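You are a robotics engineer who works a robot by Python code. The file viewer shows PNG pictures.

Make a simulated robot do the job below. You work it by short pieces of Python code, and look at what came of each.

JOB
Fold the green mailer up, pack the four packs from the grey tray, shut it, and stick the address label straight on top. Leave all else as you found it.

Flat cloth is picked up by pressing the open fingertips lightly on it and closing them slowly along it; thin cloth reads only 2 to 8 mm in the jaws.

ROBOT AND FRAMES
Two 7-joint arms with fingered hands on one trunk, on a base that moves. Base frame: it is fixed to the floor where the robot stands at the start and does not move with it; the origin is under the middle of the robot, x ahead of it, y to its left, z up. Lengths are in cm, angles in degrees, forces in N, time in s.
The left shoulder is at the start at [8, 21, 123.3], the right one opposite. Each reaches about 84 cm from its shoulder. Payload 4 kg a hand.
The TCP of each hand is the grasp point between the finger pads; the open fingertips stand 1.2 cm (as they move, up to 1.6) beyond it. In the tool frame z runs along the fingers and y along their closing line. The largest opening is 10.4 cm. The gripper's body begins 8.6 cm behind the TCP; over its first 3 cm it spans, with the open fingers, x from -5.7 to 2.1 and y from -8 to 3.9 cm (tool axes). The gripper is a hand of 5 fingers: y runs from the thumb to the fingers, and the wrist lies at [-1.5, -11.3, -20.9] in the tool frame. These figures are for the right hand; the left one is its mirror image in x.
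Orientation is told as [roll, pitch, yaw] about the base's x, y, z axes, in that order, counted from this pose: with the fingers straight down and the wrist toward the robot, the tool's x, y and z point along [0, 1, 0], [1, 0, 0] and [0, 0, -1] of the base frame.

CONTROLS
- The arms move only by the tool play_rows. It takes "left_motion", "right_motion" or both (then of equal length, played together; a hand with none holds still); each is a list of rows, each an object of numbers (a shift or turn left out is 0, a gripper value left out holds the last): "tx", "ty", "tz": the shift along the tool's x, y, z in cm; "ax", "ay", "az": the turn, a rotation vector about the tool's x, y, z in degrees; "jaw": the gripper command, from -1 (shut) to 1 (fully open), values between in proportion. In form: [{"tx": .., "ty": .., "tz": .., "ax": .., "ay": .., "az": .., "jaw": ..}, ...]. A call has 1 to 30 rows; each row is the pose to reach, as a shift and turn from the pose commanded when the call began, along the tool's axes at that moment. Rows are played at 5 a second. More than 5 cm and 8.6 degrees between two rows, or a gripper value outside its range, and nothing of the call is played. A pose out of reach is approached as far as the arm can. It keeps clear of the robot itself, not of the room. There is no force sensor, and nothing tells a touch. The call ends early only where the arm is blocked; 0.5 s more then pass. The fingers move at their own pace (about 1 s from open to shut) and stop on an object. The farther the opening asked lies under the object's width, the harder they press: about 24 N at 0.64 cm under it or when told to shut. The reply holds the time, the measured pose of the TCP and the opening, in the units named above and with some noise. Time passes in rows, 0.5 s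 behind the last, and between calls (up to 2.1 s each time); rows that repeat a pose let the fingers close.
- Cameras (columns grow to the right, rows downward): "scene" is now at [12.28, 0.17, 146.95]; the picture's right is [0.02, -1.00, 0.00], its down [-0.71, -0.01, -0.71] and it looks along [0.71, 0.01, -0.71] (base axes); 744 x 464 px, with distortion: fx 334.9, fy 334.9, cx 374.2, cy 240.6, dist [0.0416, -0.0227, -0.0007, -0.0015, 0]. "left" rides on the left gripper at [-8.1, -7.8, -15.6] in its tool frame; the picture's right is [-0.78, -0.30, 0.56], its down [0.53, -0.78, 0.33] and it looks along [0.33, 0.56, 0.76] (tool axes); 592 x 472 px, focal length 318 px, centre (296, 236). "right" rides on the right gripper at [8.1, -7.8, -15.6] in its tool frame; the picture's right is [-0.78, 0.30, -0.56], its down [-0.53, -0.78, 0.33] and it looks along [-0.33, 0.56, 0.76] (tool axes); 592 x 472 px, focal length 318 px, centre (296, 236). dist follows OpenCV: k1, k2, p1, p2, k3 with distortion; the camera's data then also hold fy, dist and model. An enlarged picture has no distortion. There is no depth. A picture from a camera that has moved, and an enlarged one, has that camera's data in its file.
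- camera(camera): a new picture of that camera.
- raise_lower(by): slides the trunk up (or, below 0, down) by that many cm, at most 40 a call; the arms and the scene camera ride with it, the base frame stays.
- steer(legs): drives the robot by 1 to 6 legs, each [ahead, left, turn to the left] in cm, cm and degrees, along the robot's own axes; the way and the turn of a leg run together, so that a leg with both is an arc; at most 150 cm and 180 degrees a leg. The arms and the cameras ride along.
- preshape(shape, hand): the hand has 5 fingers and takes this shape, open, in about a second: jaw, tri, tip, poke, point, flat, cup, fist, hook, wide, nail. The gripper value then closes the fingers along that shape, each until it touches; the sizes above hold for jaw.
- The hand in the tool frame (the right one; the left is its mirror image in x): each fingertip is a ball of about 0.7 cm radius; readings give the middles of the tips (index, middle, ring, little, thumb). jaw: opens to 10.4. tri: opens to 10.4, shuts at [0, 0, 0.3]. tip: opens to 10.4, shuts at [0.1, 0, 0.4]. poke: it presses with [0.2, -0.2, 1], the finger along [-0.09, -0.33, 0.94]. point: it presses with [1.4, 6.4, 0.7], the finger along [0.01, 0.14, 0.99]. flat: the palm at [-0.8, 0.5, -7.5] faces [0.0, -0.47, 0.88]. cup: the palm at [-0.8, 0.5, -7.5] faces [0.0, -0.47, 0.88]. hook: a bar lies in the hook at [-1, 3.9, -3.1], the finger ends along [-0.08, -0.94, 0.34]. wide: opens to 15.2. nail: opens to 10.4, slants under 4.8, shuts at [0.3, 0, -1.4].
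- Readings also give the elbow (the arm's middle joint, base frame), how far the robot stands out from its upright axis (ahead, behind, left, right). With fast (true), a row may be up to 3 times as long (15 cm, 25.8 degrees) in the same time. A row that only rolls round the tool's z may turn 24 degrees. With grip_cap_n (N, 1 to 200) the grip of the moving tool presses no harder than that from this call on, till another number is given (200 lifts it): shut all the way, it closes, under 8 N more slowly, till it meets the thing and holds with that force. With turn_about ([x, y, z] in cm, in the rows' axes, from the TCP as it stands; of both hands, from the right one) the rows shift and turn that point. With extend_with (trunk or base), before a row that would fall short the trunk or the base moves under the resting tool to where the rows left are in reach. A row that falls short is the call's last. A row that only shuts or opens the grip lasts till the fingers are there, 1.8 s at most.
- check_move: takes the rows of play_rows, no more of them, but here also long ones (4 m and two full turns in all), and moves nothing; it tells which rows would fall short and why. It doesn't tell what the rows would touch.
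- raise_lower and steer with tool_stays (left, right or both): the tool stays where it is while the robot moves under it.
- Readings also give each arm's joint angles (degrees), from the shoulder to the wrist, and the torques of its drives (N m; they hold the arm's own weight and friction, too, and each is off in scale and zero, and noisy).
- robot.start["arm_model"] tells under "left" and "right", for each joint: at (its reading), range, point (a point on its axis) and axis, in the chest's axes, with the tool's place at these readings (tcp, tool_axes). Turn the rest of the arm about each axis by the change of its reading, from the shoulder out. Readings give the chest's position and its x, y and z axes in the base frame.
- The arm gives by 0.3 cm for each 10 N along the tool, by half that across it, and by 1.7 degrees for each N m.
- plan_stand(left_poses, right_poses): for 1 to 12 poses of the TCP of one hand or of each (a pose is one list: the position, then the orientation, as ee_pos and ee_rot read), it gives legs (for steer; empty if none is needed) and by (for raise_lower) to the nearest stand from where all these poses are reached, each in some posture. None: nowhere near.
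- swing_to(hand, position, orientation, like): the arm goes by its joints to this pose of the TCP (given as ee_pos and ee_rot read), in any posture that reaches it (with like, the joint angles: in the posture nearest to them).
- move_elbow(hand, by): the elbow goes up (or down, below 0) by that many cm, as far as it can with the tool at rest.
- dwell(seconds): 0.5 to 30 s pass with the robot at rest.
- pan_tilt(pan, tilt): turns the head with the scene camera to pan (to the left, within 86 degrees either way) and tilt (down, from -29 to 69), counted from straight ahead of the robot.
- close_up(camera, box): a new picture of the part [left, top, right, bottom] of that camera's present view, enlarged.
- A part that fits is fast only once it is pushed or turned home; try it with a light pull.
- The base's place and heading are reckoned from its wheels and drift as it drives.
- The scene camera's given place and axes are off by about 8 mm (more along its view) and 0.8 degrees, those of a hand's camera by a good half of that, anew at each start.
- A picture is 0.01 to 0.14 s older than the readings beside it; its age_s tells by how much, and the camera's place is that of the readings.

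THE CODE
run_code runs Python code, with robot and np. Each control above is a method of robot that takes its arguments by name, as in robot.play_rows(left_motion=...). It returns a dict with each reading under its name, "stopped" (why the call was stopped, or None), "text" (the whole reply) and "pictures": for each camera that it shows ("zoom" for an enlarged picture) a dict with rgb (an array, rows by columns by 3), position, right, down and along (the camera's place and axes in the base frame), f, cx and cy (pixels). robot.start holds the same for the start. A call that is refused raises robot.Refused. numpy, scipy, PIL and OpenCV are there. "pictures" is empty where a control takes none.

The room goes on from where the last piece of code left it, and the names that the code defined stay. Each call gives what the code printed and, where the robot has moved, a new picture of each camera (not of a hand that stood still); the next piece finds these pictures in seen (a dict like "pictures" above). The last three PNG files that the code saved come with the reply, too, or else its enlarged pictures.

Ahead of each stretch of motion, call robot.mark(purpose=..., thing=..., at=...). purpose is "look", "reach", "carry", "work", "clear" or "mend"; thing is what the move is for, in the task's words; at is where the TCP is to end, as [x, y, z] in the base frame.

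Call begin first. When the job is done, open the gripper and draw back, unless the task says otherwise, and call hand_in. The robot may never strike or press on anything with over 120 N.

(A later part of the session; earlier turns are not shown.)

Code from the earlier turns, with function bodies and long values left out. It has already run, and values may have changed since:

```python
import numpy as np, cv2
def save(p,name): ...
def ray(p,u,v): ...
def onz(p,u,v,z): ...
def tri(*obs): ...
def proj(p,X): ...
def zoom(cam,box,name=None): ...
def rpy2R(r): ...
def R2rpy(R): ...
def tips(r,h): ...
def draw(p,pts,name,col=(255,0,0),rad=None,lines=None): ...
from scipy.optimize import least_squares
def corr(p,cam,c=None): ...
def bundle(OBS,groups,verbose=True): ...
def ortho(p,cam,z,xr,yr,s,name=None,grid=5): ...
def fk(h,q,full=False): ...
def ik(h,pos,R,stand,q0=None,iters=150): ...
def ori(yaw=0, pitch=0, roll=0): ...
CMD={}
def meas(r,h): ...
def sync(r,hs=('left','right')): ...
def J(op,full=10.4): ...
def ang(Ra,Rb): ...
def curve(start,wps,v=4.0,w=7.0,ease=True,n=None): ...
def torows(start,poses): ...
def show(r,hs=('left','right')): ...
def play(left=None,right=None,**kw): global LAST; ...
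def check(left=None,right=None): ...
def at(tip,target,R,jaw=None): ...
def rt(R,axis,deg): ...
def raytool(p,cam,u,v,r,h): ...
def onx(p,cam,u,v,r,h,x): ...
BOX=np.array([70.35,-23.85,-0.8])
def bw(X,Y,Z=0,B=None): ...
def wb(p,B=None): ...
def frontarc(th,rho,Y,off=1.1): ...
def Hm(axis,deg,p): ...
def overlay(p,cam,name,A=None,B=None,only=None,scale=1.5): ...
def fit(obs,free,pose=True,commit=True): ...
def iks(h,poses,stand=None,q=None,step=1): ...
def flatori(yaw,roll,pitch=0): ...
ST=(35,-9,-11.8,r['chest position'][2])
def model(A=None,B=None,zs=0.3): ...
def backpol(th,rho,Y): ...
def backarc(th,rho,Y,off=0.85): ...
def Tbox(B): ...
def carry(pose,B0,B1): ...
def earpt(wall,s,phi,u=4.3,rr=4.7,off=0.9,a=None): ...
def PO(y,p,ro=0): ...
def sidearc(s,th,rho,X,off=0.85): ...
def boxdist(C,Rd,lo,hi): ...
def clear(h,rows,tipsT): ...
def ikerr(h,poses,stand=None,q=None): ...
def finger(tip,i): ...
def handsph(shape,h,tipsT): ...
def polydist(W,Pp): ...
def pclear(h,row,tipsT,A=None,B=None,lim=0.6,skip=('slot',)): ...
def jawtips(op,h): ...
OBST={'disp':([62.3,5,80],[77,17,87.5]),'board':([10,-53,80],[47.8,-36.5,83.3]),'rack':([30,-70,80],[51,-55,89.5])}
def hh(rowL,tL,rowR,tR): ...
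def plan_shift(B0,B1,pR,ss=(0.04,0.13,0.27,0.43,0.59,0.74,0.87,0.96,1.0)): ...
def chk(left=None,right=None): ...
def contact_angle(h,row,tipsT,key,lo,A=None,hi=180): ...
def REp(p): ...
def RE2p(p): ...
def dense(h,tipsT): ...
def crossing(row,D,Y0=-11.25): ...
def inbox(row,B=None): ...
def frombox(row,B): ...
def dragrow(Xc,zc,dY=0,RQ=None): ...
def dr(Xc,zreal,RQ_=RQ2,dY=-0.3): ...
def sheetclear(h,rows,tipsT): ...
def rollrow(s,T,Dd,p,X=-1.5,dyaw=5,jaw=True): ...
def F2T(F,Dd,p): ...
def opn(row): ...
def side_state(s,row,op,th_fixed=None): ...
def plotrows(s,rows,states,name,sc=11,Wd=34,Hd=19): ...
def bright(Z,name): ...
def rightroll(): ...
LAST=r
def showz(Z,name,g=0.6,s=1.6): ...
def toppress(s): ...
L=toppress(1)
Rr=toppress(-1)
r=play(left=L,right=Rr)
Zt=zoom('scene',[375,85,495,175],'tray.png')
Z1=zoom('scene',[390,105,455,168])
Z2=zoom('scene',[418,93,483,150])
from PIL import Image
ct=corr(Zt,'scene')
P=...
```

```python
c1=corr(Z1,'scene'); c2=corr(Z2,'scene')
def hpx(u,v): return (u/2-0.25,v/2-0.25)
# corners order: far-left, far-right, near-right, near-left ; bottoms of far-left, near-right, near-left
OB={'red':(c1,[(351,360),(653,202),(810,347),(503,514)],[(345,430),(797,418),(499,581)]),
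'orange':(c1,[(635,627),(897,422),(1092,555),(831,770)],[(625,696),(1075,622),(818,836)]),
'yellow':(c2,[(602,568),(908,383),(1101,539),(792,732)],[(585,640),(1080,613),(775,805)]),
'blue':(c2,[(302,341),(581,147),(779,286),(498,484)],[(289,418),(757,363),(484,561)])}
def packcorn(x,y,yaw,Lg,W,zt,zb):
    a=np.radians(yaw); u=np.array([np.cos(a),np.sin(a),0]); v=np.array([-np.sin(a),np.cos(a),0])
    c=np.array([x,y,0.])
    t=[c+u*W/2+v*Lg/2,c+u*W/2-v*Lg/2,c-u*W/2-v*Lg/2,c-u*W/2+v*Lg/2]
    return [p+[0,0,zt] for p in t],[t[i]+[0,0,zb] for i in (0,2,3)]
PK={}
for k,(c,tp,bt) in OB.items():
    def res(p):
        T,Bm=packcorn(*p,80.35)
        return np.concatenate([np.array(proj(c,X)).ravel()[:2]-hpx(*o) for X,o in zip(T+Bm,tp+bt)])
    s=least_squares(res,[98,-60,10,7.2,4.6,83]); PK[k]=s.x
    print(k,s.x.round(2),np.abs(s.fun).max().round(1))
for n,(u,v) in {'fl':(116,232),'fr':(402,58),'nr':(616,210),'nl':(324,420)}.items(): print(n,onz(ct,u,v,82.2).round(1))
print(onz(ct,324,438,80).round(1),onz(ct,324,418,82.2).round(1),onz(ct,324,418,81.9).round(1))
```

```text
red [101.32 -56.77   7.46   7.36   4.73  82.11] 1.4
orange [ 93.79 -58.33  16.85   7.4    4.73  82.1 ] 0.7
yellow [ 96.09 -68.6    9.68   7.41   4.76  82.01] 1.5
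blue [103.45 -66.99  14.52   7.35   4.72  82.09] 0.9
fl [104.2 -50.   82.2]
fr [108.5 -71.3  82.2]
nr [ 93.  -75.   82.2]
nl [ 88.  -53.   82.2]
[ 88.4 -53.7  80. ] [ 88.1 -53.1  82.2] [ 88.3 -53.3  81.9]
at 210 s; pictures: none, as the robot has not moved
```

```python
def grasp(k,roll,pitch=4,off=0.3):
    x,y,yaw=PK[k][:3]; R=ori(yaw,pitch,roll)
    return at([-off,0,0.35],[x,y,81.3],R)
def place(Y,roll,z=1.25,X=0.6,pitch=4,off=0.3,dy=0):
    R=ori(BOX[2]+dy,pitch,roll); return at([-off,0,0.35],bw(X,Y,z),R)
q0=[30,40,-20,60,20,-80,-20]
for st in [(35,-9,-11.8),(40,-9,-11.8),(41,-9,0),(35,-9,10),(41,-12,-5)]:
  for zc in (108,114):
    for roll in (-10,-20,-30):
        S=st+(zc,)
        out=[]
        for k in ('orange','yellow','red','blue'):
            g=grasp(k,roll); q,e,el=ik('right',g[0],g[1],S,q0); out.append((round(e,1),int(q[3]),int(q[5])))
        for Y in (4,-4):
            g=place(Y,roll); q,e,el=ik('right',g[0],g[1],S,q0); out.append((round(e,1),int(q[3]),int(q[5]),int(el[2])))
        print(S,roll,[tuple(float(a) for a in o) for o in out])
```

```text
(35, -9, -11.8, 108) -10 [(0.0, 54.0, -69.0), (0.0, 20.0, -59.0), (0.0, 35.0, -59.0), (24.3, 3.0, -45.0), (0.0, 115.0, -102.0, 79.0), (0.0, 123.0, -101.0, 78.0)]
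(35, -9, -11.8, 108) -20 [(0.0, 63.0, -66.0), (0.0, 36.0, -57.0), (0.0, 43.0, -57.0), (11.8, 3.0, -40.0), (0.0, 109.0, -100.0, 79.0), (0.0, 119.0, -101.0, 78.0)]
(35, -9, -11.8, 108) -30 [(0.0, 70.0, -62.0), (0.0, 46.0, -53.0), (0.0, 49.0, -55.0), (0.0, 14.0, -40.0), (0.0, 102.0, -98.0, 80.0), (0.0, 114.0, -100.0, 78.0)]
(35, -9, -11.8, 114) -10 [(0.0, 50.0, -64.0), (0.0, 11.0, -51.0), (0.0, 29.0, -51.0), (28.1, 3.0, -39.0), (0.0, 110.0, -94.0, 84.0), (0.0, 119.0, -87.0, 83.0)]
(35, -9, -11.8, 114) -20 [(0.0, 59.0, -59.0), (0.0, 30.0, -49.0), (0.0, 38.0, -49.0), (17.8, 3.0, -33.0), (0.0, 104.0, -97.0, 84.0), (0.0, 115.0, -92.0, 84.0)]
(35, -9, -11.8, 114) -30 [(0.0, 66.0, -54.0), (0.0, 40.0, -44.0), (0.0, 44.0, -46.0), (3.9, 3.0, -28.0), (0.0, 98.0, -98.0, 84.0), (0.0, 109.0, -95.0, 84.0)]
(40, -9, -11.8, 108) -10 [(0.0, 68.0, -73.0), (0.0, 41.0, -68.0), (0.0, 54.0, -67.0), (0.0, 3.0, -55.0), (0.0, 123.0, -106.0, 78.0), (0.0, 133.0, -103.0, 77.0)]
(40, -9, -11.8, 108) -20 [(0.0, 76.0, -71.0), (0.0, 52.0, -64.0), (0.0, 60.0, -64.0), (0.0, 28.0, -55.0), (0.0, 117.0, -106.0, 78.0), (0.0, 128.0, -106.0, 78.0)]
(40, -9, -11.8, 108) -30 [(0.0, 82.0, -67.0), (0.0, 61.0, -59.0), (0.0, 65.0, -62.0), (0.0, 40.0, -51.0), (0.0, 110.0, -106.0, 79.0), (0.0, 123.0, -107.0, 78.0)]
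(40, -9, -11.8, 114) -10 [(0.0, 64.0, -69.0), (0.0, 36.0, -61.0), (0.0, 50.0, -59.0), (8.4, 3.0, -47.0), (0.0, 119.0, -96.0, 83.0), (0.0, 127.0, -81.0, 85.0)]
(40, -9, -11.8, 114) -20 [(0.0, 72.0, -64.0), (0.0, 48.0, -56.0), (0.0, 56.0, -56.0), (0.0, 21.0, -47.0), (0.0, 112.0, -102.0, 84.0), (0.0, 123.0, -86.0, 84.0)]
(40, -9, -11.8, 114) -30 [(0.0, 78.0, -59.0), (0.0, 56.0, -51.0), (0.0, 61.0, -53.0), (0.0, 34.0, -42.0), (0.0, 105.0, -104.0, 84.0), (0.0, 117.0, -96.0, 84.0)]
(41, -9, 0, 108) -10 [(0.0, 78.0, -81.0), (0.0, 53.0, -75.0), (0.0, 67.0, -73.0), (0.0, 32.0, -67.0), (0.0, 133.0, -112.0, 77.0), (0.0, 143.0, -89.0, 80.0)]
(41, -9, 0, 108) -20 [(0.0, 86.0, -79.0), (0.0, 63.0, -71.0), (0.0, 74.0, -71.0), (0.0, 46.0, -64.0), (0.0, 127.0, -113.0, 78.0), (0.0, 138.0, -81.0, 82.0)]
(41, -9, 0, 108) -30 [(0.0, 92.0, -74.0), (0.0, 71.0, -66.0), (0.0, 78.0, -67.0), (0.0, 55.0, -59.0), (0.0, 120.0, -113.0, 78.0), (0.0, 132.0, -81.0, 82.0)]
(41, -9, 0, 114) -10 [(0.0, 74.0, -76.0), (0.0, 49.0, -69.0), (0.0, 64.0, -67.0), (0.0, 26.0, -60.0), (0.0, 128.0, -77.0, 87.0), (0.0, 136.0, -72.0, 88.0)]
(41, -9, 0, 114) -20 [(0.0, 82.0, -72.0), (0.0, 59.0, -64.0), (0.0, 70.0, -63.0), (0.0, 41.0, -56.0), (0.0, 121.0, -82.0, 87.0), (0.0, 132.0, -74.0, 88.0)]
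(41, -9, 0, 114) -30 [(0.0, 88.0, -65.0), (0.0, 67.0, -58.0), (0.0, 74.0, -58.0), (0.0, 50.0, -50.0), (0.0, 114.0, -111.0, 83.0), (0.0, 126.0, -74.0, 88.0)]
(35, -9, 10, 108) -10 [(0.0, 69.0, -81.0), (0.0, 42.0, -73.0), (0.0, 58.0, -71.0), (0.0, 10.0, -60.0), (0.0, 131.0, -108.0, 77.0), (0.0, 140.0, -98.0, 78.0)]
(35, -9, 10, 108) -20 [(0.0, 78.0, -78.0), (0.0, 54.0, -69.0), (0.0, 65.0, -68.0), (0.0, 32.0, -59.0), (0.0, 125.0, -109.0, 78.0), (0.0, 136.0, -102.0, 78.0)]
(35, -9, 10, 108) -30 [(0.0, 85.0, -72.0), (0.0, 62.0, -64.0), (0.0, 70.0, -64.0), (0.0, 44.0, -55.0), (0.0, 119.0, -107.0, 78.0), (0.0, 131.0, -106.0, 78.0)]
(35, -9, 10, 114) -10 [(0.0, 66.0, -76.0), (0.0, 37.0, -66.0), (0.0, 54.0, -64.0), (4.4, 3.0, -51.0), (0.0, 126.0, -88.0, 84.0), (0.0, 133.0, -76.0, 86.0)]
(35, -9, 10, 114) -20 [(0.0, 74.0, -71.0), (0.0, 49.0, -62.0), (0.0, 61.0, -60.0), (0.0, 25.0, -51.0), (0.0, 120.0, -99.0, 84.0), (0.0, 130.0, -77.0, 86.0)]
(35, -9, 10, 114) -30 [(0.0, 80.0, -63.0), (0.0, 57.0, -55.0), (0.0, 66.0, -55.0), (0.0, 38.0, -46.0), (0.0, 113.0, -106.0, 83.0), (0.0, 124.0, -77.0, 86.0)]
(41, -12, -5, 108) -10 [(0.0, 80.0, -78.0), (0.0, 58.0, -73.0), (0.0, 68.0, -72.0), (0.0, 37.0, -66.0), (0.0, 125.0, -110.0, 78.0), (0.0, 137.0, -106.0, 78.0)]
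(41, -12, -5, 108) -20 [(0.0, 88.0, -76.0), (0.0, 67.0, -70.0), (0.0, 74.0, -70.0), (0.0, 49.0, -63.0), (0.0, 119.0, -110.0, 78.0), (0.0, 132.0, -111.0, 77.0)]
(41, -12, -5, 108) -30 [(0.0, 93.0, -72.0), (0.0, 74.0, -65.0), (0.0, 78.0, -67.0), (0.0, 57.0, -58.0), (0.0, 111.0, -110.0, 79.0), (0.0, 125.0, -113.0, 77.0)]
(41, -12, -5, 114) -10 [(0.0, 77.0, -74.0), (0.0, 54.0, -67.0), (0.0, 64.0, -65.0), (0.0, 32.0, -60.0), (0.0, 121.0, -100.0, 84.0), (0.0, 131.0, -76.0, 87.0)]
(41, -12, -5, 114) -20 [(0.0, 84.0, -69.0), (0.0, 63.0, -63.0), (0.0, 70.0, -62.0), (0.0, 44.0, -55.0), (0.0, 114.0, -107.0, 83.0), (0.0, 126.0, -76.0, 88.0)]
(41, -12, -5, 114) -30 [(0.0, 89.0, -63.0), (0.0, 69.0, -57.0), (0.0, 73.0, -58.0), (0.0, 53.0, -50.0), (0.0, 106.0, -110.0, 84.0), (0.0, 120.0, -76.0, 88.0)]
at 210 s; pictures: none, as the robot has not moved
```

```python
for st in [(41,-9,-11.8),(41,-9,0),(41,-9,10),(41,-11,5),(38,-9,15)]:
  for zc in (120,124):
    for roll in (-20,-30):
        S=st+(zc,)
        out=[]
        for k in ('yellow','blue'):
            g=grasp(k,roll); q,e,el=ik('right',g[0],g[1],S,q0); out.append((round(e,1),int(q[3]),int(q[5])))
        for Y in (4,-4):
            g=place(Y,roll); q,e,el=ik('right',g[0],g[1],S,q0); out.append((round(e,1),int(q[3]),int(q[5]))+tuple(el.round()))
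        print(S,roll,[tuple(float(a) for a in o) for o in out])
Zb=zoom('scene',[260,280,500,460],'base.png')
cb=corr(Zb,'scene'); print(Zb['rgb'].shape)
```

```text
(41, -9, -11.8, 120) -20 [(0.0, 43.0, -49.0), (0.0, 13.0, -39.0), (0.0, 107.0, -91.0, 43.0, -32.0, 90.0), (0.0, 117.0, -68.0, 34.0, -25.0, 93.0)]
(41, -9, -11.8, 120) -30 [(0.0, 51.0, -42.0), (0.0, 28.0, -34.0), (0.0, 100.0, -100.0, 46.0, -32.0, 90.0), (0.0, 111.0, -71.0, 34.0, -24.0, 93.0)]
(41, -9, -11.8, 124) -20 [(0.0, 36.0, -43.0), (6.9, 3.0, -30.0), (0.0, 101.0, -80.0, 39.0, -30.0, 94.0), (0.0, 110.0, -61.0, 33.0, -26.0, 97.0)]
(41, -9, -11.8, 124) -30 [(0.0, 44.0, -35.0), (0.0, 17.0, -26.0), (0.0, 94.0, -94.0, 45.0, -33.0, 94.0), (0.0, 104.0, -66.0, 34.0, -25.0, 96.0)]
(41, -9, 0, 120) -20 [(0.0, 53.0, -56.0), (0.0, 32.0, -48.0), (0.0, 114.0, -73.0, 36.0, -23.0, 94.0), (0.0, 123.0, -65.0, 33.0, -26.0, 95.0)]
(41, -9, 0, 120) -30 [(0.0, 60.0, -48.0), (0.0, 42.0, -41.0), (0.0, 107.0, -75.0, 37.0, -21.0, 94.0), (0.0, 117.0, -69.0, 34.0, -25.0, 94.0)]
(41, -9, 0, 124) -20 [(0.0, 46.0, -49.0), (0.0, 23.0, -41.0), (0.0, 108.0, -69.0, 36.0, -25.0, 97.0), (0.0, 116.0, -59.0, 33.0, -27.0, 99.0)]
(41, -9, 0, 124) -30 [(0.0, 53.0, -41.0), (0.0, 34.0, -34.0), (0.0, 100.0, -72.0, 37.0, -22.0, 98.0), (0.0, 111.0, -65.0, 34.0, -26.0, 98.0)]
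(41, -9, 10, 120) -20 [(0.0, 56.0, -61.0), (0.0, 39.0, -53.0), (0.0, 119.0, -72.0, 36.0, -25.0, 95.0), (0.0, 128.0, -63.0, 33.0, -28.0, 97.0)]
(41, -9, 10, 120) -30 [(0.0, 64.0, -53.0), (0.0, 49.0, -46.0), (0.0, 112.0, -75.0, 37.0, -22.0, 95.0), (0.0, 122.0, -68.0, 34.0, -27.0, 96.0)]
(41, -9, 10, 124) -20 [(0.0, 50.0, -55.0), (0.0, 32.0, -47.0), (0.0, 113.0, -68.0, 36.0, -26.0, 99.0), (0.0, 120.0, -57.0, 33.0, -28.0, 101.0)]
(41, -9, 10, 124) -30 [(0.0, 57.0, -47.0), (0.0, 42.0, -40.0), (0.0, 106.0, -72.0, 37.0, -23.0, 99.0), (0.0, 115.0, -64.0, 34.0, -27.0, 100.0)]
(41, -11, 5, 120) -20 [(0.0, 60.0, -59.0), (0.0, 42.0, -52.0), (0.0, 114.0, -74.0, 36.0, -25.0, 94.0), (0.0, 124.0, -67.0, 34.0, -29.0, 95.0)]
(41, -11, 5, 120) -30 [(0.0, 66.0, -51.0), (0.0, 51.0, -45.0), (0.0, 107.0, -76.0, 37.0, -22.0, 95.0), (0.0, 118.0, -71.0, 34.0, -27.0, 95.0)]
(41, -11, 5, 124) -20 [(0.0, 54.0, -53.0), (0.0, 35.0, -45.0), (0.0, 108.0, -71.0, 37.0, -27.0, 98.0), (0.0, 117.0, -61.0, 33.0, -30.0, 100.0)]
(41, -11, 5, 124) -30 [(0.0, 60.0, -44.0), (0.0, 44.0, -38.0), (0.0, 100.0, -74.0, 37.0, -24.0, 98.0), (0.0, 111.0, -67.0, 35.0, -28.0, 99.0)]
(38, -9, 15, 120) -20 [(0.0, 51.0, -60.0), (0.0, 31.0, -51.0), (0.0, 119.0, -72.0, 36.0, -23.0, 94.0), (0.0, 127.0, -62.0, 33.0, -26.0, 96.0)]
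(38, -9, 15, 120) -30 [(0.0, 58.0, -52.0), (0.0, 42.0, -45.0), (0.0, 112.0, -75.0, 37.0, -21.0, 94.0), (0.0, 122.0, -67.0, 34.0, -25.0, 96.0)]
(38, -9, 15, 124) -20 [(0.0, 44.0, -54.0), (0.0, 22.0, -44.0), (0.0, 113.0, -68.0, 36.0, -25.0, 98.0), (0.0, 120.0, -55.0, 32.0, -26.0, 101.0)]
(38, -9, 15, 124) -30 [(0.0, 52.0, -45.0), (0.0, 34.0, -37.0), (0.0, 106.0, -72.0, 37.0, -23.0, 98.0), (0.0, 115.0, -62.0, 34.0, -26.0, 100.0)]
(462, 744, 3)
at 210 s; pictures: base.png
```

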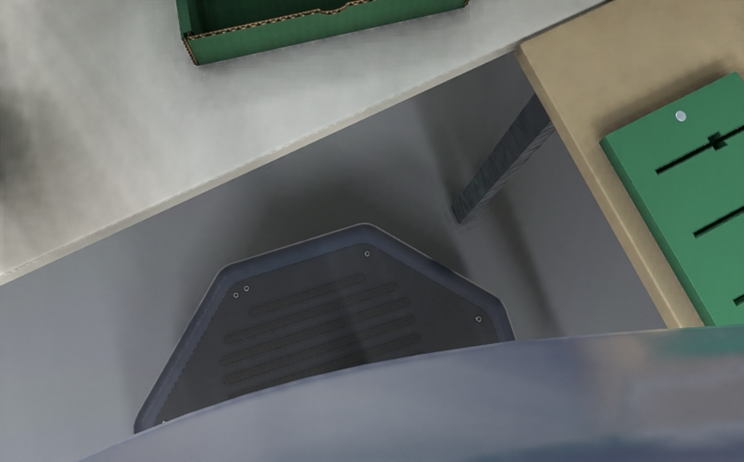

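```python
pts=[(134,428),(222,268),(365,222),(502,300),(514,340)]
def torob(p,st):
    a=np.radians(st[2]); d=np.array(p[:2])-st[:2]; return np.array([d[0]*np.cos(a)+d[1]*np.sin(a),-d[0]*np.sin(a)+d[1]*np.cos(a)])
for z in (15,25,35):
    print(z,[torob(onz(cb,u,v,z),np.array([35.04,-8.6,-11.8])).round(1) for u,v in pts])
print([onz(cb,u,v,0).round(1) for u,v in [(452,208),(459,224)]],onz(cb,518,48,80).round(1),onz(cb,680,328,80).round(1),onz(cb,602,143,83.3).round(1))
print(robot.plan_stand.__doc__)
S=robot.camera(camera='scene')['pictures']['scene']; cs=corr(S,'scene')
```

```text
15 [array([ 9.5, 26.3]), array([25.4, 10.9]), array([ 25.6, -10.6]), array([ 10.1, -26.2]), array([  4.9, -26. ])]
25 [array([ 9.5, 24.2]), array([24.2,  9.9]), array([ 24.4, -10. ]), array([ 10.1, -24.5]), array([  5.3, -24.3])]
35 [array([ 9.5, 22. ]), array([23.1,  8.9]), array([23.2, -9.4]), array([ 10. , -22.7]), array([  5.6, -22.5])]
[array([ 54.6, -39.1,   0. ]), array([ 52. , -38.8,   0. ])] [ 57.3 -36.8  80. ] [ 34.  -35.6  80. ] [ 47.4 -37.2  83.3]
None
at 210 s; pictures: none, as the robot has not moved
```

```python
def armclear(h,row,el,A=None,B=None):
    wr=row[0]+row[1]@np.array([-1.5 if h=='right' else 1.5,-11.3,-20.9])
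    W=np.array([wr*(1-u)+el*u for u in np.linspace(0,1,15)]); Rd=np.full(15,4.5)
    o={k:(polydist(W,P_)-Rd).min() for k,P_ in model(A,B,zs=0.15).items() if not k.startswith('slot')}
    k=min(o,key=o.get); return k,round(o[k],1)
ST2=(41,-9,3,121)
for k in ('orange','yellow','red','blue'):
    for roll in (0,-10,-20,-28):
        g=grasp(k,roll); q,e,el=ik('right',g[0],g[1],ST2,q0)
        print(k,roll,round(e,1),q.round(),el.round(),armclear('right',g,el),pclear('right',g,jawtips(6.5,'right'),lim=5))
print(OBST)
```

```text
orange 0 0.0 [ 58.  38. -15.  59.  44. -75. -61.] [ 60. -44.  96.] ('wR', np.float64(8.0)) []
orange -10 0.0 [ 54.  31. -11.  69.  36. -71. -63.] [ 59. -41.  94.] ('oR', np.float64(5.8)) []
orange -20 0.0 [ 51.  25.  -9.  76.  29. -64. -66.] [ 57. -38.  93.] ('wR', np.float64(4.4)) ['wR:cam 3.5']
orange -28 0.0 [ 49.  20.  -9.  81.  25. -57. -67.] [ 56. -36.  92.] ('wR', np.float64(3.0)) ['wR:cam 2.7']
yellow 0 0.0 [ 56.  57.  -6.  27.  44. -66. -71.] [ 64. -49. 103.] ('wR', np.float64(10.1)) []
yellow -10 0.0 [ 55.  48.  -7.  43.  37. -62. -69.] [ 63. -46.  99.] ('wR', np.float64(8.7)) []
yellow -20 0.0 [ 54.  41.  -7.  53.  31. -56. -68.] [ 61. -44.  97.] ('wR', np.float64(7.5)) []
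yellow -28 0.0 [ 53.  36.  -8.  59.  26. -50. -68.] [ 60. -42.  95.] ('oR', np.float64(6.3)) []
red 0 0.0 [ 47.  44. -13.  50.  38. -63. -48.] [ 64. -43.  98.] ('wR', np.float64(3.3)) []
red -10 0.0 [ 45.  38. -14.  59.  28. -59. -45.] [ 63. -41.  96.] ('wR', np.float64(1.4)) []
red -20 0.0 [ 44.  34. -16.  65.  18. -53. -42.] [ 61. -40.  95.] ('wR', np.float64(-0.6)) []
red -28 0.0 [ 43.  30. -19.  68.   9. -48. -38.] [ 60. -39.  94.] ('wR', np.float64(-2.2)) []
blue 0 14.6 [ 48.  77.  -2.   3.  47. -52. -84.] [ 70. -50. 112.] ('wR', np.float64(11.4)) []
blue -10 0.0 [ 48.  63.  -8.  16.  44. -52. -76.] [ 68. -48. 106.] ('wR', np.float64(7.2)) []
blue -20 0.0 [ 48.  52. -12.  34.  38. -48. -71.] [ 66. -46. 101.] ('wR', np.float64(5.3)) []
blue -28 0.0 [ 48.  47. -15.  42.  33. -43. -68.] [ 64. -44.  99.] ('wR', np.float64(4.3)) []
{'disp': ([62.3, 5.1, 80], [76.8, 17.5, 87.5]), 'board': ([10, -53, 80], [47.8, -36.5, 83.3]), 'rack': ([30, -71, 80], [51, -55, 87.3])}
at 210 s; pictures: none, as the robot has not moved
```

```python
def grasp(k,roll,pitch=2,off=0.3,z=81.3):
    x,y,yaw=PK[k][:3]; R=ori(yaw,pitch,roll)
    return at([-off,0,0.35],[x,y,z],R)
g=grasp('orange',0,z=92.5)
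Rr=curve(CMD['right'],[((70.6,-39.2,91.0),ori(80,-12),J(3.2)),((74.5,-48,96),ori(55,-4),J(6)),((84,-56.5,96),ori(28,2),J(6)),(g[0]+[-1,0,0],g[1],J(6))],v=4.2,w=7.5)
L=curve(CMD['left'],[((75.2,-12.0,91.0),CMD['left'][1],None),((71.7,-7,106),ori(-100,0),None)],v=3.0)
print(len(Rr),len(L),chk(left=L,right=Rr))
q=LAST['right_joint angles']
for a in Rr:
    q,e,el=ik('right',a[0],a[1],ST,q,60); print(a[0].round(1),round(e,1),el.round(),armclear('right',a,el),pclear('right',a,jawtips(5,'right'),lim=2.5))
clear('right',Rr,jawtips(6,'right')); clear('left',L,jawtips(3.2,'left'))
print([pclear('left',a,jawtips(3.2,'left'),lim=1.5) for a in L])
```

```text
16 9 every row is in reach
[ 70.6 -38.8  87.4] 0.0 [ 40. -49. 106.] ('wR', np.float64(10.4)) ['lid:f3.0 2.4', 'efR:tip0 0.9', 'ebR:tip2 1.3', 'wR:f3.0 2.0', 'oR:tip0 0.7', 'iR:tip0 -0.0']
[ 70.6 -38.8  88.2] 0.0 [ 40. -52. 108.] ('wR', np.float64(10.3)) ['lid:f3.0 2.2', 'efR:tip0 1.2', 'ebR:tip2 1.6', 'wR:f3.0 2.0', 'oR:tip0 0.8', 'iR:tip0 0.2']
[ 70.6 -38.9  89.2] 0.0 [ 41. -54. 111.] ('wR', np.float64(10.7)) ['lid:f3.0 2.0', 'efR:tip0 1.7', 'ebR:tip2 2.1', 'wR:f3.0 1.9', 'oR:tip0 1.1', 'iR:tip0 0.7']
[ 70.6 -39.1  90.3] 0.0 [ 42. -55. 113.] ('tuck', np.float64(10.4)) ['lid:f3.0 1.9', 'efR:tip0 2.3', 'wR:f3.0 1.9', 'oR:tip0 1.6', 'iR:tip0 1.4']
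[ 70.7 -39.5  91.6] 0.0 [ 42. -56. 114.] ('tuck', np.float64(10.6)) ['lid:f3.0 1.6', 'wR:f3.0 1.6', 'iR:tip0 2.4']
[ 71.3 -41.2  93.2] 0.0 [ 41. -57. 115.] ('tuck', np.float64(13.2)) ['lid:f3.1 1.2', 'tuck:f3.0 2.5', 'wR:f3.0 0.6']
[ 72.4 -43.9  94.8] 0.0 [ 40. -57. 115.] ('tuck', np.float64(16.2)) ['lid:f2.1 2.1', 'wR:f3.1 -1.0']
[ 73.8 -46.8  95.8] 0.0 [ 40. -57. 115.] ('tuck', np.float64(19.1)) ['wR:f1.1 -0.4']
[ 75.2 -49.1  96. ] 0.0 [ 40. -57. 115.] ('wR', np.float64(20.4)) ['wR:f0.1 0.7']
[ 77.1 -51.5  96. ] 0.0 [ 41. -56. 114.] ('wR', np.float64(21.3)) []
[ 79.5 -53.8  96. ] 0.0 [ 42. -56. 114.] ('wR', np.float64(22.1)) []
[ 82.1 -55.7  96. ] 0.0 [ 44. -55. 113.] ('wR', np.float64(22.5)) []
[ 84.9 -56.8  95.9] 0.0 [ 46. -55. 113.] ('wR', np.float64(22.0)) []
[ 88.2 -57.6  94.9] 0.0 [ 49. -54. 114.] ('wR', np.float64(20.6)) []
[ 91.2 -58.   93.6] 0.0 [ 52. -53. 114.] ('wR', np.float64(19.0)) []
[ 92.7 -58.   92.8] 0.0 [ 54. -52. 115.] ('wR', np.float64(18.0)) []
right {'disp': np.float64(38.0), 'board': np.float64(20.1), 'rack': np.float64(16.4)} lowest 5.66
left {'disp': np.float64(11.9), 'board': np.float64(33.5), 'rack': np.float64(45.0)} lowest 6.52
[['efL:tip0 1.1', 'ebL:tip2 1.4', 'oL:tip0 0.2', 'iL:tip1 0.0'], [], [], [], [], [], [], [], []]
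at 210 s; pictures: scene
```

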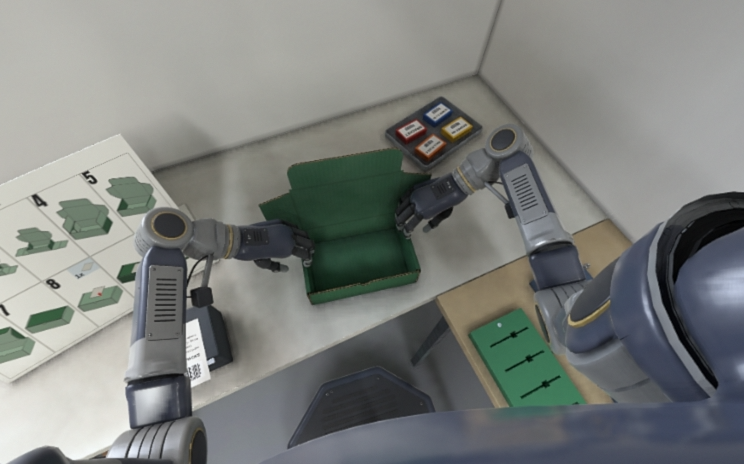

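```python
Rr=curve(CMD['right'],[((69.6,-39.8,90.6),ori(80,-12),J(3.2)),((70.5,-49.5,95),ori(58,-4),J(6)),((82,-57.5,96),ori(28,2),J(6)),(g[0]+[-1,0,0],g[1],J(6))],v=4.2,w=7.5)
print(len(Rr),len(L),chk(left=L,right=Rr))
bad=[(i,pclear('right',a,jawtips(5,'right'),lim=1.7,skip=('slot','e','o','i','s'))) for i,a in enumerate(Rr)]
print([b for b in bad if b[1]])
if not any(b[1] for b in bad):
    robot.mark(purpose='reach',thing='orange pack in the grey tray',at=[float(x) for x in Rr[-1][0]])
    r=play(left=L,right=Rr)
```

```text
17 9 every row is in reach
[(6, ['wR:f3.1 1.2'])]
at 210 s; pictures: scene
```

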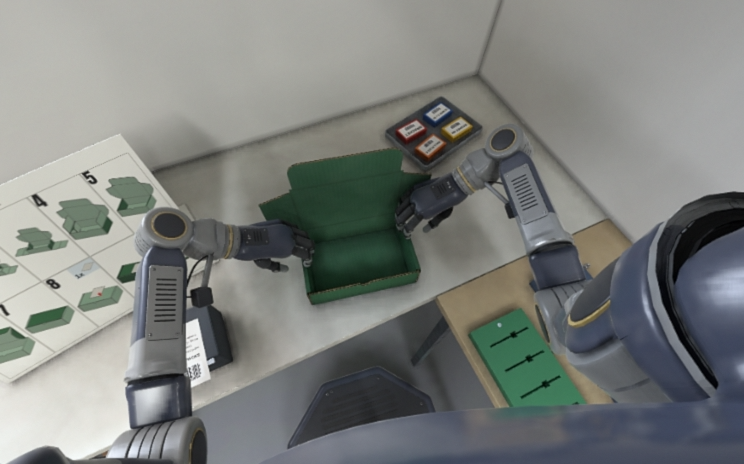

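```python
Rr=curve(CMD['right'],[((69.2,-39.8,90.6),ori(80,-12),J(3.2)),((69.5,-49.5,95),ori(58,-4),J(6)),((82,-57.5,96),ori(28,2),J(6)),(g[0]+[-1,0,0],g[1],J(6))],v=4.2,w=7.5)
c=chk(left=L,right=Rr); print(c)
bad=[(i,pclear('right',a,jawtips(5,'right'),lim=1.5,skip=('slot','e','o','i','s'))) for i,a in enumerate(Rr)]
print([b for b in bad if b[1]])
if not any(b[1] for b in bad) and 'every row' in c:
    robot.mark(purpose='reach',thing='orange pack in the grey tray',at=[float(x) for x in Rr[-1][0]])
    r=play(left=L,right=Rr)
```

```text
every row is in reach
[]
t 213.6 stopped None chest z 130.35
  left [ 71.86  -7.07 106.13] [0.2, 0.0, -99.9] err [ 0.16 -0.07  0.13] 0.2deg w 3.32 elbow [60.09, 15.43, 103.85] q [28.9, 30.6, -35.4, 115.4, 63.4, -115.1, -42.5]
  right [ 92.55 -57.94  93.1 ] [0.1, -1.7, 16.6] err [-0.14  0.1   0.25] 0.4deg w 5.82 elbow [54.22, -50.14, 112.61] q [35.9, 57.6, -36.4, 36.4, 59.5, -61.7, -51.7]
at 214 s; pictures: scene, right, left
```

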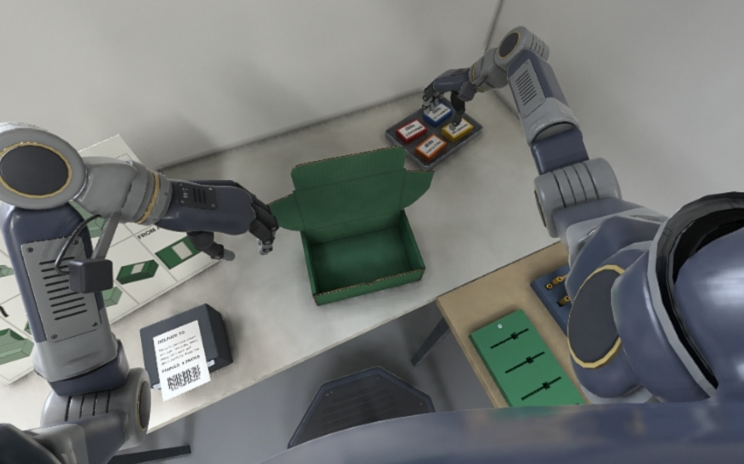

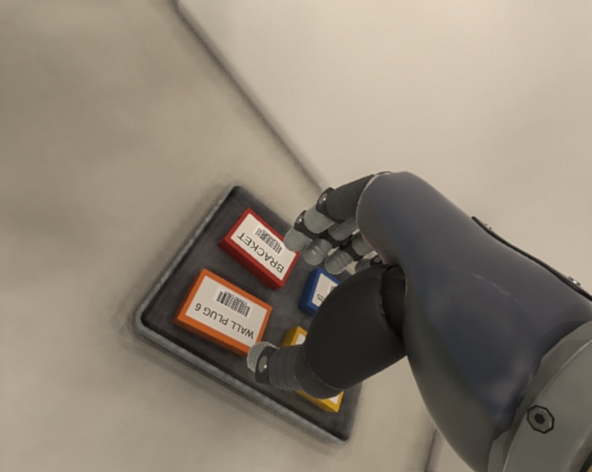

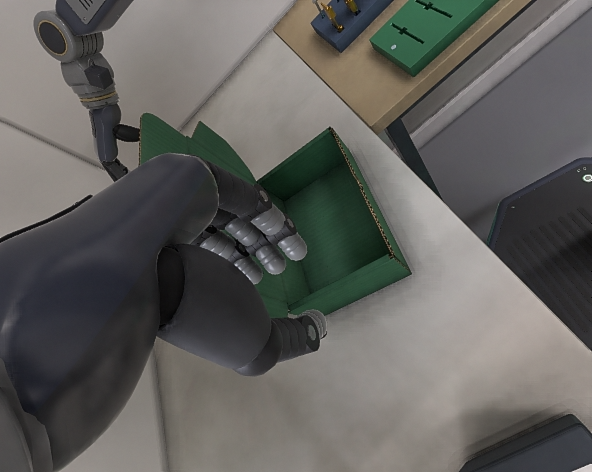

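```python
Zbox=zoom('scene',[265,140,445,315]); showz(Zbox,'box.png',s=2)
Zr=zoom('right',[125,180,365,450]); Image.fromarray(Zr['rgb']).resize((Zr['rgb'].shape[1]*2,Zr['rgb'].shape[0]*2),Image.LANCZOS).save('packs.png'); print(Zr['rgb'].shape)
Zlab=zoom('scene',[130,295,245,410]); Image.fromarray(Zlab['rgb']).resize((1488,924),Image.LANCZOS).save('lab.png')
```

```text
(472, 592, 3)
at 214 s; pictures: box.png, packs.png, lab.png
```

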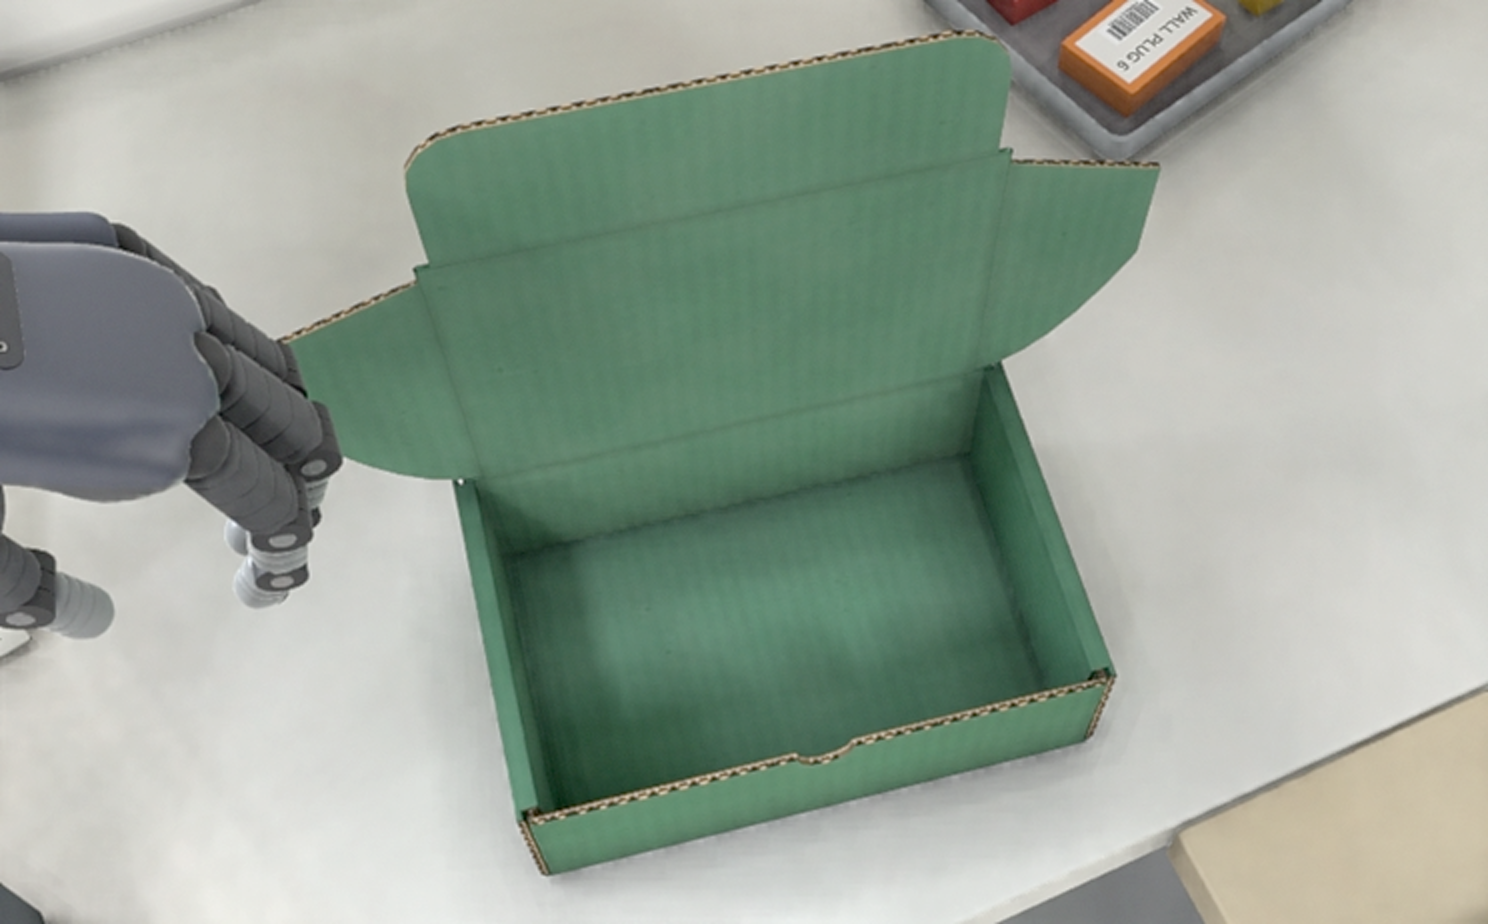

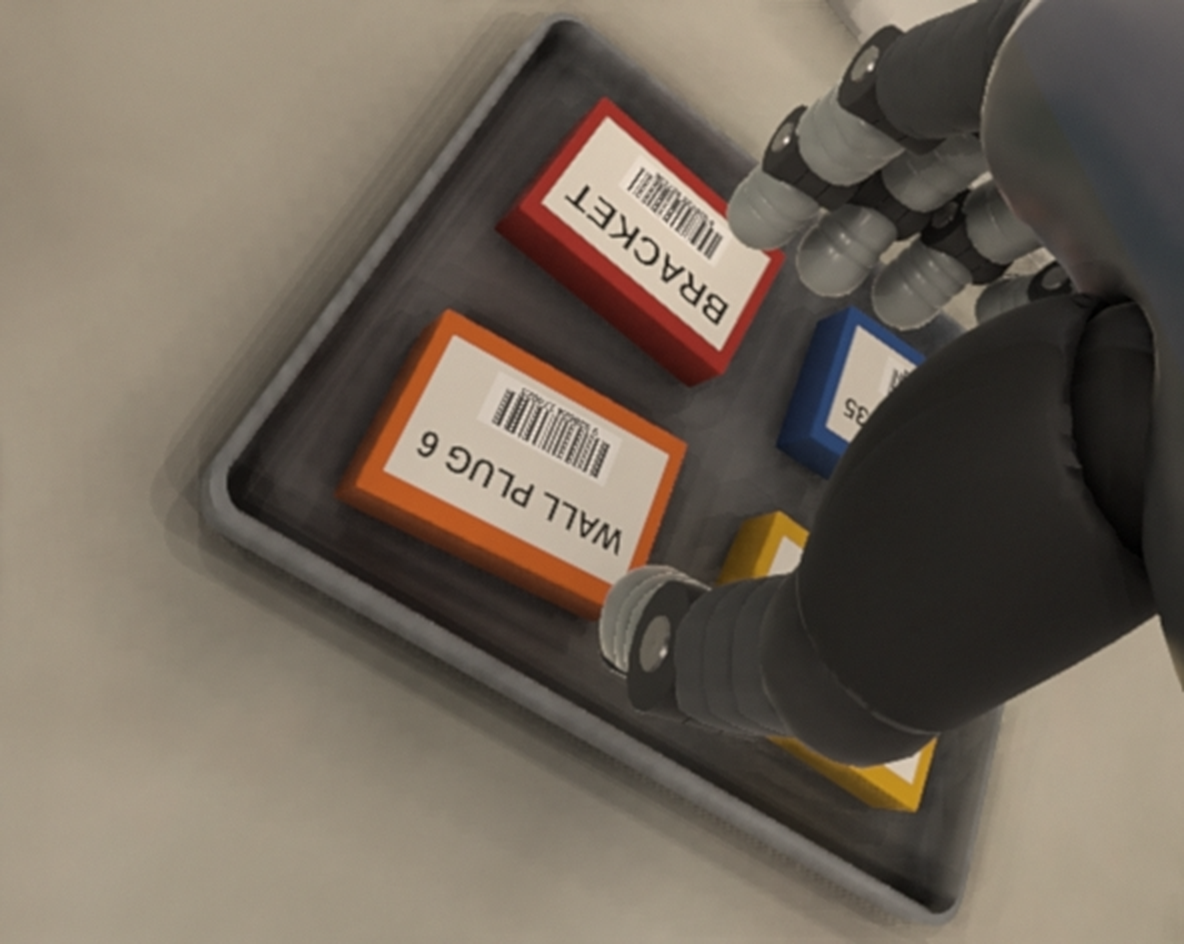

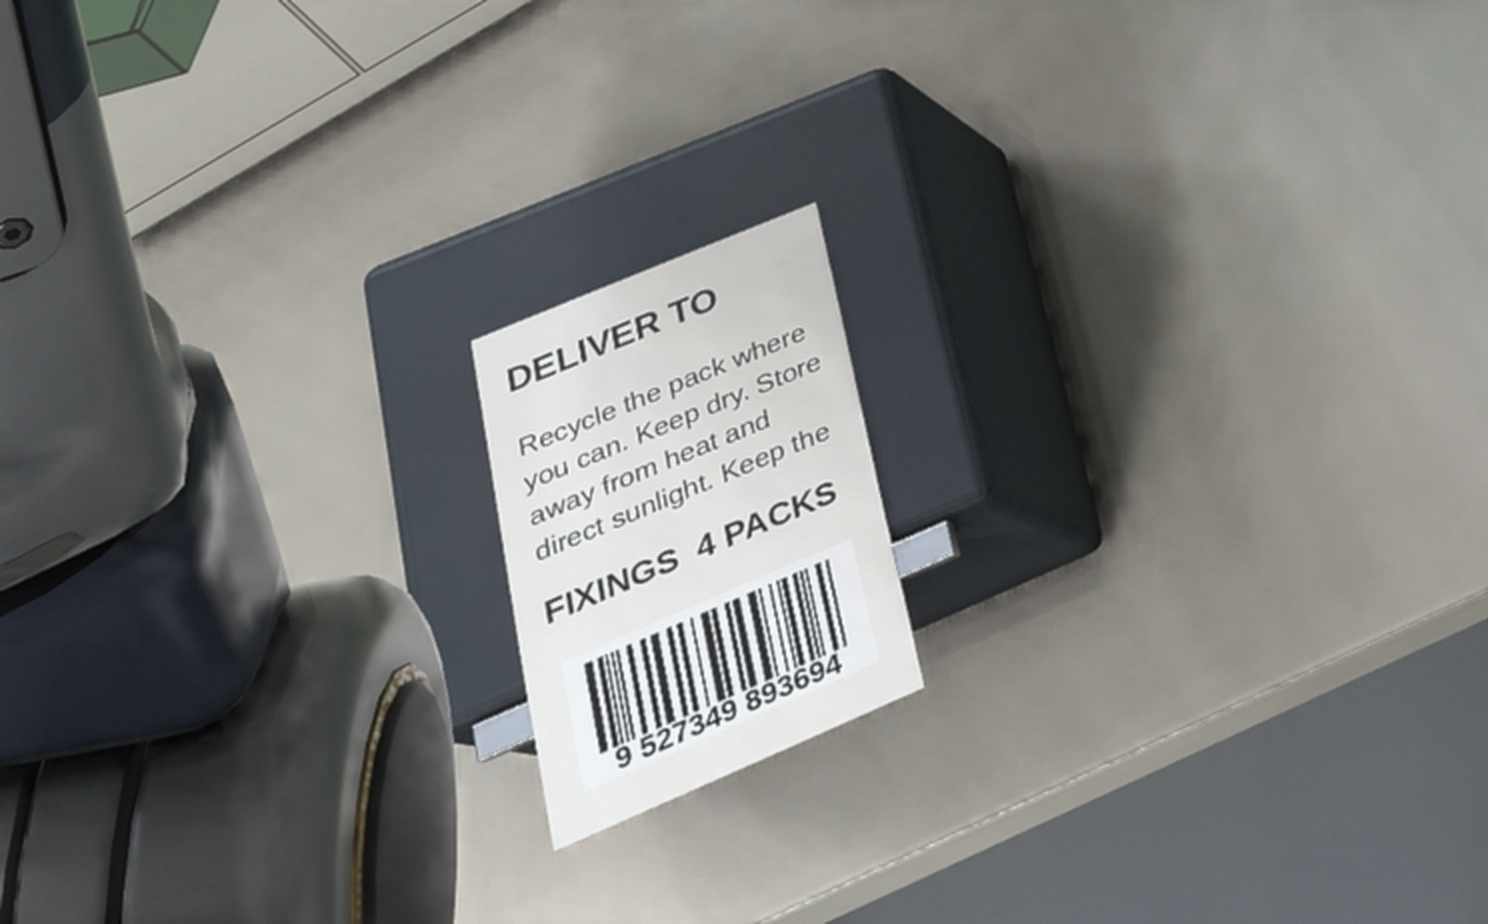

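```python
cr=corr(Zr,'right')
H={'orange':{0:(448,310),1:(687,443),3:(355,484)},'red':{0:(606,98),1:(786,255),2:(721,372),3:(519,206)},'yellow':{0:(779,511),2:(916,811)},'blue':{0:(851,307),3:(812,432)}}
for k,o in H.items():
    for i,(u,v) in o.items():
        c,tp,bt=OB[k]; p=tri((cr,)+hpx(u,v),(c,)+hpx(*tp[i])); T,_=packcorn(*PK[k],80.35)
        print(k,i,'scene',T[i].round(2),'hand z82.1',onz(cr,*hpx(u,v),82.1).round(2),'hand z82.4',onz(cr,*hpx(u,v),82.4).round(2),'tri',p)
print('near rim inner',[onz(cr,*hpx(u,v),82.1).round(2) for u,v in [(240,508),(560,698),(920,903)]])
print('near rim outer',[onz(cr,*hpx(u,v),81.9).round(2) for u,v in [(225,535),(550,722),(925,922)]])
print('left rim inner',[onz(cr,*hpx(u,v),82.1).round(2) for u,v in [(233,472),(548,30)]])
print(tips(LAST,'right'),LAST['right_fingertips'])
```

```text
orange 0 scene [ 94.98 -54.1   82.1 ] hand z82.1 [ 95.18 -53.96  82.1 ] hand z82.4 [ 95.04 -53.95  82.4 ] tri (array([ 95.01, -53.99,  82.25]), [0.1, 0.1])
orange 1 scene [ 97.12 -61.18  82.1 ] hand z82.1 [ 97.41 -61.04  82.1 ] hand z82.4 [ 97.25 -60.95  82.4 ] tri (array([ 97.23, -61.08,  82.14]), [0.16, 0.16])
orange 3 scene [ 90.46 -55.47  82.1 ] hand z82.1 [ 90.66 -55.34  82.1 ] hand z82.4 [ 90.57 -55.31  82.4 ] tri (array([ 90.57, -55.4 ,  82.11]), [0.11, 0.11])
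red 0 scene [103.19 -52.81  82.11] hand z82.1 [103.41 -52.66  82.1 ] hand z82.4 [103.18 -52.66  82.4 ] tri (array([103.07, -52.67,  82.39]), [0.09, 0.09])
red 1 scene [104.14 -60.11  82.11] hand z82.1 [104.47 -59.97  82.1 ] hand z82.4 [104.22 -59.89  82.4 ] tri (array([103.93, -59.84,  82.54]), [0.13, 0.13])
red 2 scene [ 99.45 -60.72  82.11] hand z82.1 [ 99.77 -60.59  82.1 ] hand z82.4 [ 99.58 -60.5   82.4 ] tri (array([ 99.43, -60.54,  82.38]), [0.15, 0.15])
red 3 scene [ 98.5  -53.43  82.11] hand z82.1 [ 98.73 -53.26  82.1 ] hand z82.4 [ 98.55 -53.25  82.4 ] tri (array([ 98.52, -53.28,  82.26]), [0.1, 0.1])
yellow 0 scene [ 97.81 -64.54  82.01] hand z82.1 [ 98.01 -64.4   82.1 ] hand z82.4 [ 97.84 -64.27  82.4 ] tri (array([ 97.93, -64.49,  82.03]), [0.13, 0.13])
yellow 2 scene [ 94.37 -72.65  82.01] hand z82.1 [ 94.64 -72.55  82.1 ] hand z82.4 [ 94.51 -72.32  82.4 ] tri (array([ 95.08, -73.36,  81.1 ]), [0.05, 0.05])
blue 0 scene [104.81 -62.84  82.09] hand z82.1 [105.01 -62.72  82.1 ] hand z82.4 [104.76 -62.61  82.4 ] tri (array([104.54, -62.55,  82.52]), [0.09, 0.09])
blue 3 scene [100.24 -64.02  82.09] hand z82.1 [100.64 -63.93  82.1 ] hand z82.4 [100.44 -63.81  82.4 ] tri (array([100.44, -63.96,  82.11]), [0.17, 0.17])
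near rim inner [array([ 88.7 , -53.95,  82.1 ]), array([ 90.39, -62.27,  82.1 ]), array([ 92.92, -73.81,  82.1 ])]
near rim outer [array([ 88.18, -54.15,  81.9 ]), array([ 89.91, -62.48,  81.9 ]), array([ 92.73, -74.35,  81.9 ])]
left rim inner [array([ 89.12, -53.3 ,  82.1 ]), array([103.53, -50.08,  82.1 ])]
[[ 96.02 -56.26  92.79]
 [ 96.36 -57.9   92.84]
 [ 96.95 -59.38  93.18]
 [ 97.45 -60.79  94.42]
 [ 88.92 -58.98  92.7 ]] [[0.62, 3.79, 0.42], [-1.05, 3.65, 0.37], [-2.64, 3.81, 0.03], [-4.13, 3.92, -1.21], [0.04, -3.79, 0.29]]
at 214 s; pictures: none, as the robot has not moved
```

```python
for k in PK: PK[k][0]+=0.1; PK[k][1]+=0.14; PK[k][5]=82.2
for S in [(41,-9,3,130.3),(41,-9,10,130.3),(42,-10,10,130.3),(41,-9,3,126),(41,-9,3,123)]:
    print(S)
    for k,rolls in (('orange',(0,)),('yellow',(-10,-20)),('red',(0,-8)),('blue',(-20,-28))):
        for roll in rolls:
            g=grasp(k,roll,pitch=3,z=81.55); q,e,el=ik('right',g[0],g[1],S,[50,55,-25,40,50,-55,-55])
            print('  ',k,roll,round(e,1),int(q[3]),el.round(),armclear('right',g,el))
    for Y,roll in ((4,0),(-4,0),(4,-25),(-4,-25)):
        g=place(Y,roll); q,e,el=ik('right',g[0],g[1],S,[50,30,-25,100,50,-75,-55]); print('   place',Y,roll,round(e,1),q.round(),el.round())
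```

```text
(41, -9, 3, 130.3)
   orange 0 0.0 43 [ 59. -44. 105.] ('wR', np.float64(8.7))
   yellow -10 0.0 20 [ 63. -48. 110.] ('wR', np.float64(11.6))
   yellow -20 0.0 34 [ 61. -45. 107.] ('wR', np.float64(9.3))
   red 0 0.0 31 [ 64. -44. 108.] ('wR', np.float64(5.8))
   red -8 0.0 40 [ 62. -43. 106.] ('wR', np.float64(4.1))
   blue -20 3.8 3 [ 69. -46. 114.] ('wR', np.float64(9.7))
   blue -28 0.0 16 [ 66. -45. 110.] ('wR', np.float64(7.0))
   place 4 0 0.0 [ 27. -35. -30. 107. -33. -38.  24.] [ 33. -23. 107.]
   place -4 0 0.0 [ 36. -38. -15. 111.   0. -34. -15.] [ 33. -19. 108.]
   place 4 -25 0.0 [ 32. -27. -53.  95. -68. -63.  44.] [ 37. -24. 104.]
   place -4 -25 0.0 [ 29. -34. -32. 103. -63. -47.  33.] [ 33. -23. 106.]
(41, -9, 10, 130.3)
   orange 0 0.0 46 [ 62. -41. 105.] ('wR', np.float64(6.7))
   yellow -10 0.0 24 [ 65. -46. 109.] ('wR', np.float64(9.9))
   yellow -20 0.0 37 [ 63. -42. 106.] ('wR', np.float64(7.3))
   red 0 0.0 36 [ 65. -42. 107.] ('wR', np.float64(4.4))
   red -8 0.0 44 [ 64. -40. 105.] ('wR', np.float64(2.6))
   blue -20 0.0 11 [ 69. -46. 112.] ('wR', np.float64(8.2))
   blue -28 0.0 24 [ 66. -44. 109.] ('wR', np.float64(5.7))
   place 4 0 0.0 [ 31. -40. -24. 110. -31. -34.  22.] [ 33. -22. 108.]
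   place -4 0 0.0 [ 41. -42.  -9. 113.   8. -32. -21.] [ 34. -18. 109.]
   place 4 -25 0.0 [ 29. -29. -45.  98. -69. -63.  46.] [ 37. -24. 105.]
   place -4 -25 0.0 [ 33. -39. -27. 106. -64. -43.  34.] [ 34. -21. 108.]
(42, -10, 10, 130.3)
   orange 0 0.0 50 [ 62. -41. 104.] ('wR', np.float64(6.3))
   yellow -10 0.0 32 [ 65. -45. 107.] ('wR', np.float64(9.0))
   yellow -20 0.0 43 [ 63. -42. 105.] ('wR', np.float64(6.7))
   red 0 0.0 42 [ 65. -42. 106.] ('wR', np.float64(3.9))
   red -8 0.0 49 [ 64. -40. 104.] ('wR', np.float64(2.2))
   blue -20 0.0 22 [ 68. -46. 109.] ('wR', np.float64(7.3))
   blue -28 0.0 31 [ 66. -44. 107.] ('wR', np.float64(5.2))
   place 4 0 0.0 [ 29. -42. -25. 110. -36. -34.  28.] [ 33. -23. 109.]
   place -4 0 0.0 [ 40. -45. -10. 113.   6. -30. -20.] [ 34. -18. 110.]
   place 4 -25 0.0 [ 28. -30. -46.  98. -70. -65.  49.] [ 38. -26. 105.]
   place -4 -25 0.0 [ 39. -43. -29. 106. -69. -39.  34.] [ 34. -20. 110.]
(41, -9, 3, 126)
   orange 0 0.0 51 [ 59. -44. 101.] ('wR', np.float64(8.3))
   yellow -10 0.0 33 [ 62. -47. 105.] ('wR', np.float64(10.4))
   yellow -20 0.0 44 [ 60. -45. 102.] ('wR', np.float64(8.5))
   red 0 0.0 41 [ 63. -44. 103.] ('wR', np.float64(4.8))
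   red -8 0.0 49 [ 62. -43. 102.] ('wR', np.float64(3.1))
   blue -20 0.0 21 [ 66. -47. 107.] ('wR', np.float64(7.4))
   blue -28 0.0 31 [ 64. -46. 105.] ('wR', np.float64(5.8))
   place 4 0 0.0 [ 19. -33. -29. 116. -33. -48.  27.] [ 33. -25. 102.]
   place -4 0 0.0 [ 31. -39. -15. 120.  -4. -41.  -8.] [ 32. -20. 104.]
   place 4 -25 0.0 [ 33. -28. -56. 103. -67. -68.  37.] [ 36. -24. 100.]
   place -4 -25 0.0 [ 22. -33. -32. 112. -58. -56.  29.] [ 33. -25. 102.]
(41, -9, 3, 123)
   orange 0 0.0 56 [ 59. -45.  98.] ('wR', np.float64(8.4))
   yellow -10 0.0 39 [ 62. -47. 102.] ('wR', np.float64(10.0))
   yellow -20 0.0 50 [ 60. -45.  99.] ('wR', np.float64(8.3))
   red 0 0.0 46 [ 63. -45. 101.] ('wR', np.float64(4.5))
   red -8 0.0 54 [ 62. -44.  99.] ('wR', np.float64(2.9))
   blue -20 0.0 29 [ 65. -47. 104.] ('wR', np.float64(6.7))
   blue -28 0.0 38 [ 64. -46. 102.] ('wR', np.float64(5.3))
   place 4 0 0.0 [ 17. -32. -30. 121. -33. -55.  27.] [ 33. -26.  99.]
   place -4 0 0.0 [ 28. -38. -15. 125.  -6. -47.  -4.] [ 32. -22. 101.]
   place 4 -25 0.0 [ 35. -29. -60. 108. -67. -71.  32.] [ 36. -23.  97.]
   place -4 -25 0.0 [ 21. -33. -34. 117. -57. -61.  25.] [ 33. -25.  99.]
at 214 s; pictures: none, as the robot has not moved
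```

```python
ROLL={'orange':0,'yellow':-12,'red':0,'blue':-24}
def p6(a): return [float(x) for x in a[0]]+[float(x) for x in R2rpy(a[1])]
G=[grasp(k,ROLL[k],pitch=3,z=81.55) for k in ROLL]
PL=[place(4,0,pitch=3),place(-4,-12,pitch=3),place(4,0,z=3.1,pitch=3),place(-4,-24,z=3.1,pitch=3),place(4,0,z=11,X=-1,pitch=3),place(-4,-24,z=11,X=-1,pitch=3)]
print(p6(CMD['right']),LAST['right_ee_rot'])
r_=robot.plan_stand(right_poses=[p6(a) for a in G+PL]); print(r_['text'][:600])
```

```text
[92.69006312647097, -58.043873562579755, 92.84978678945669, 0.0, -2.0000000000000027, 16.850163490417046] [0.1, -1.7, 16.6]
legs: [[7.5, 0.0, 0.0]]
by: -30.0
at 214 s; pictures: scene
```

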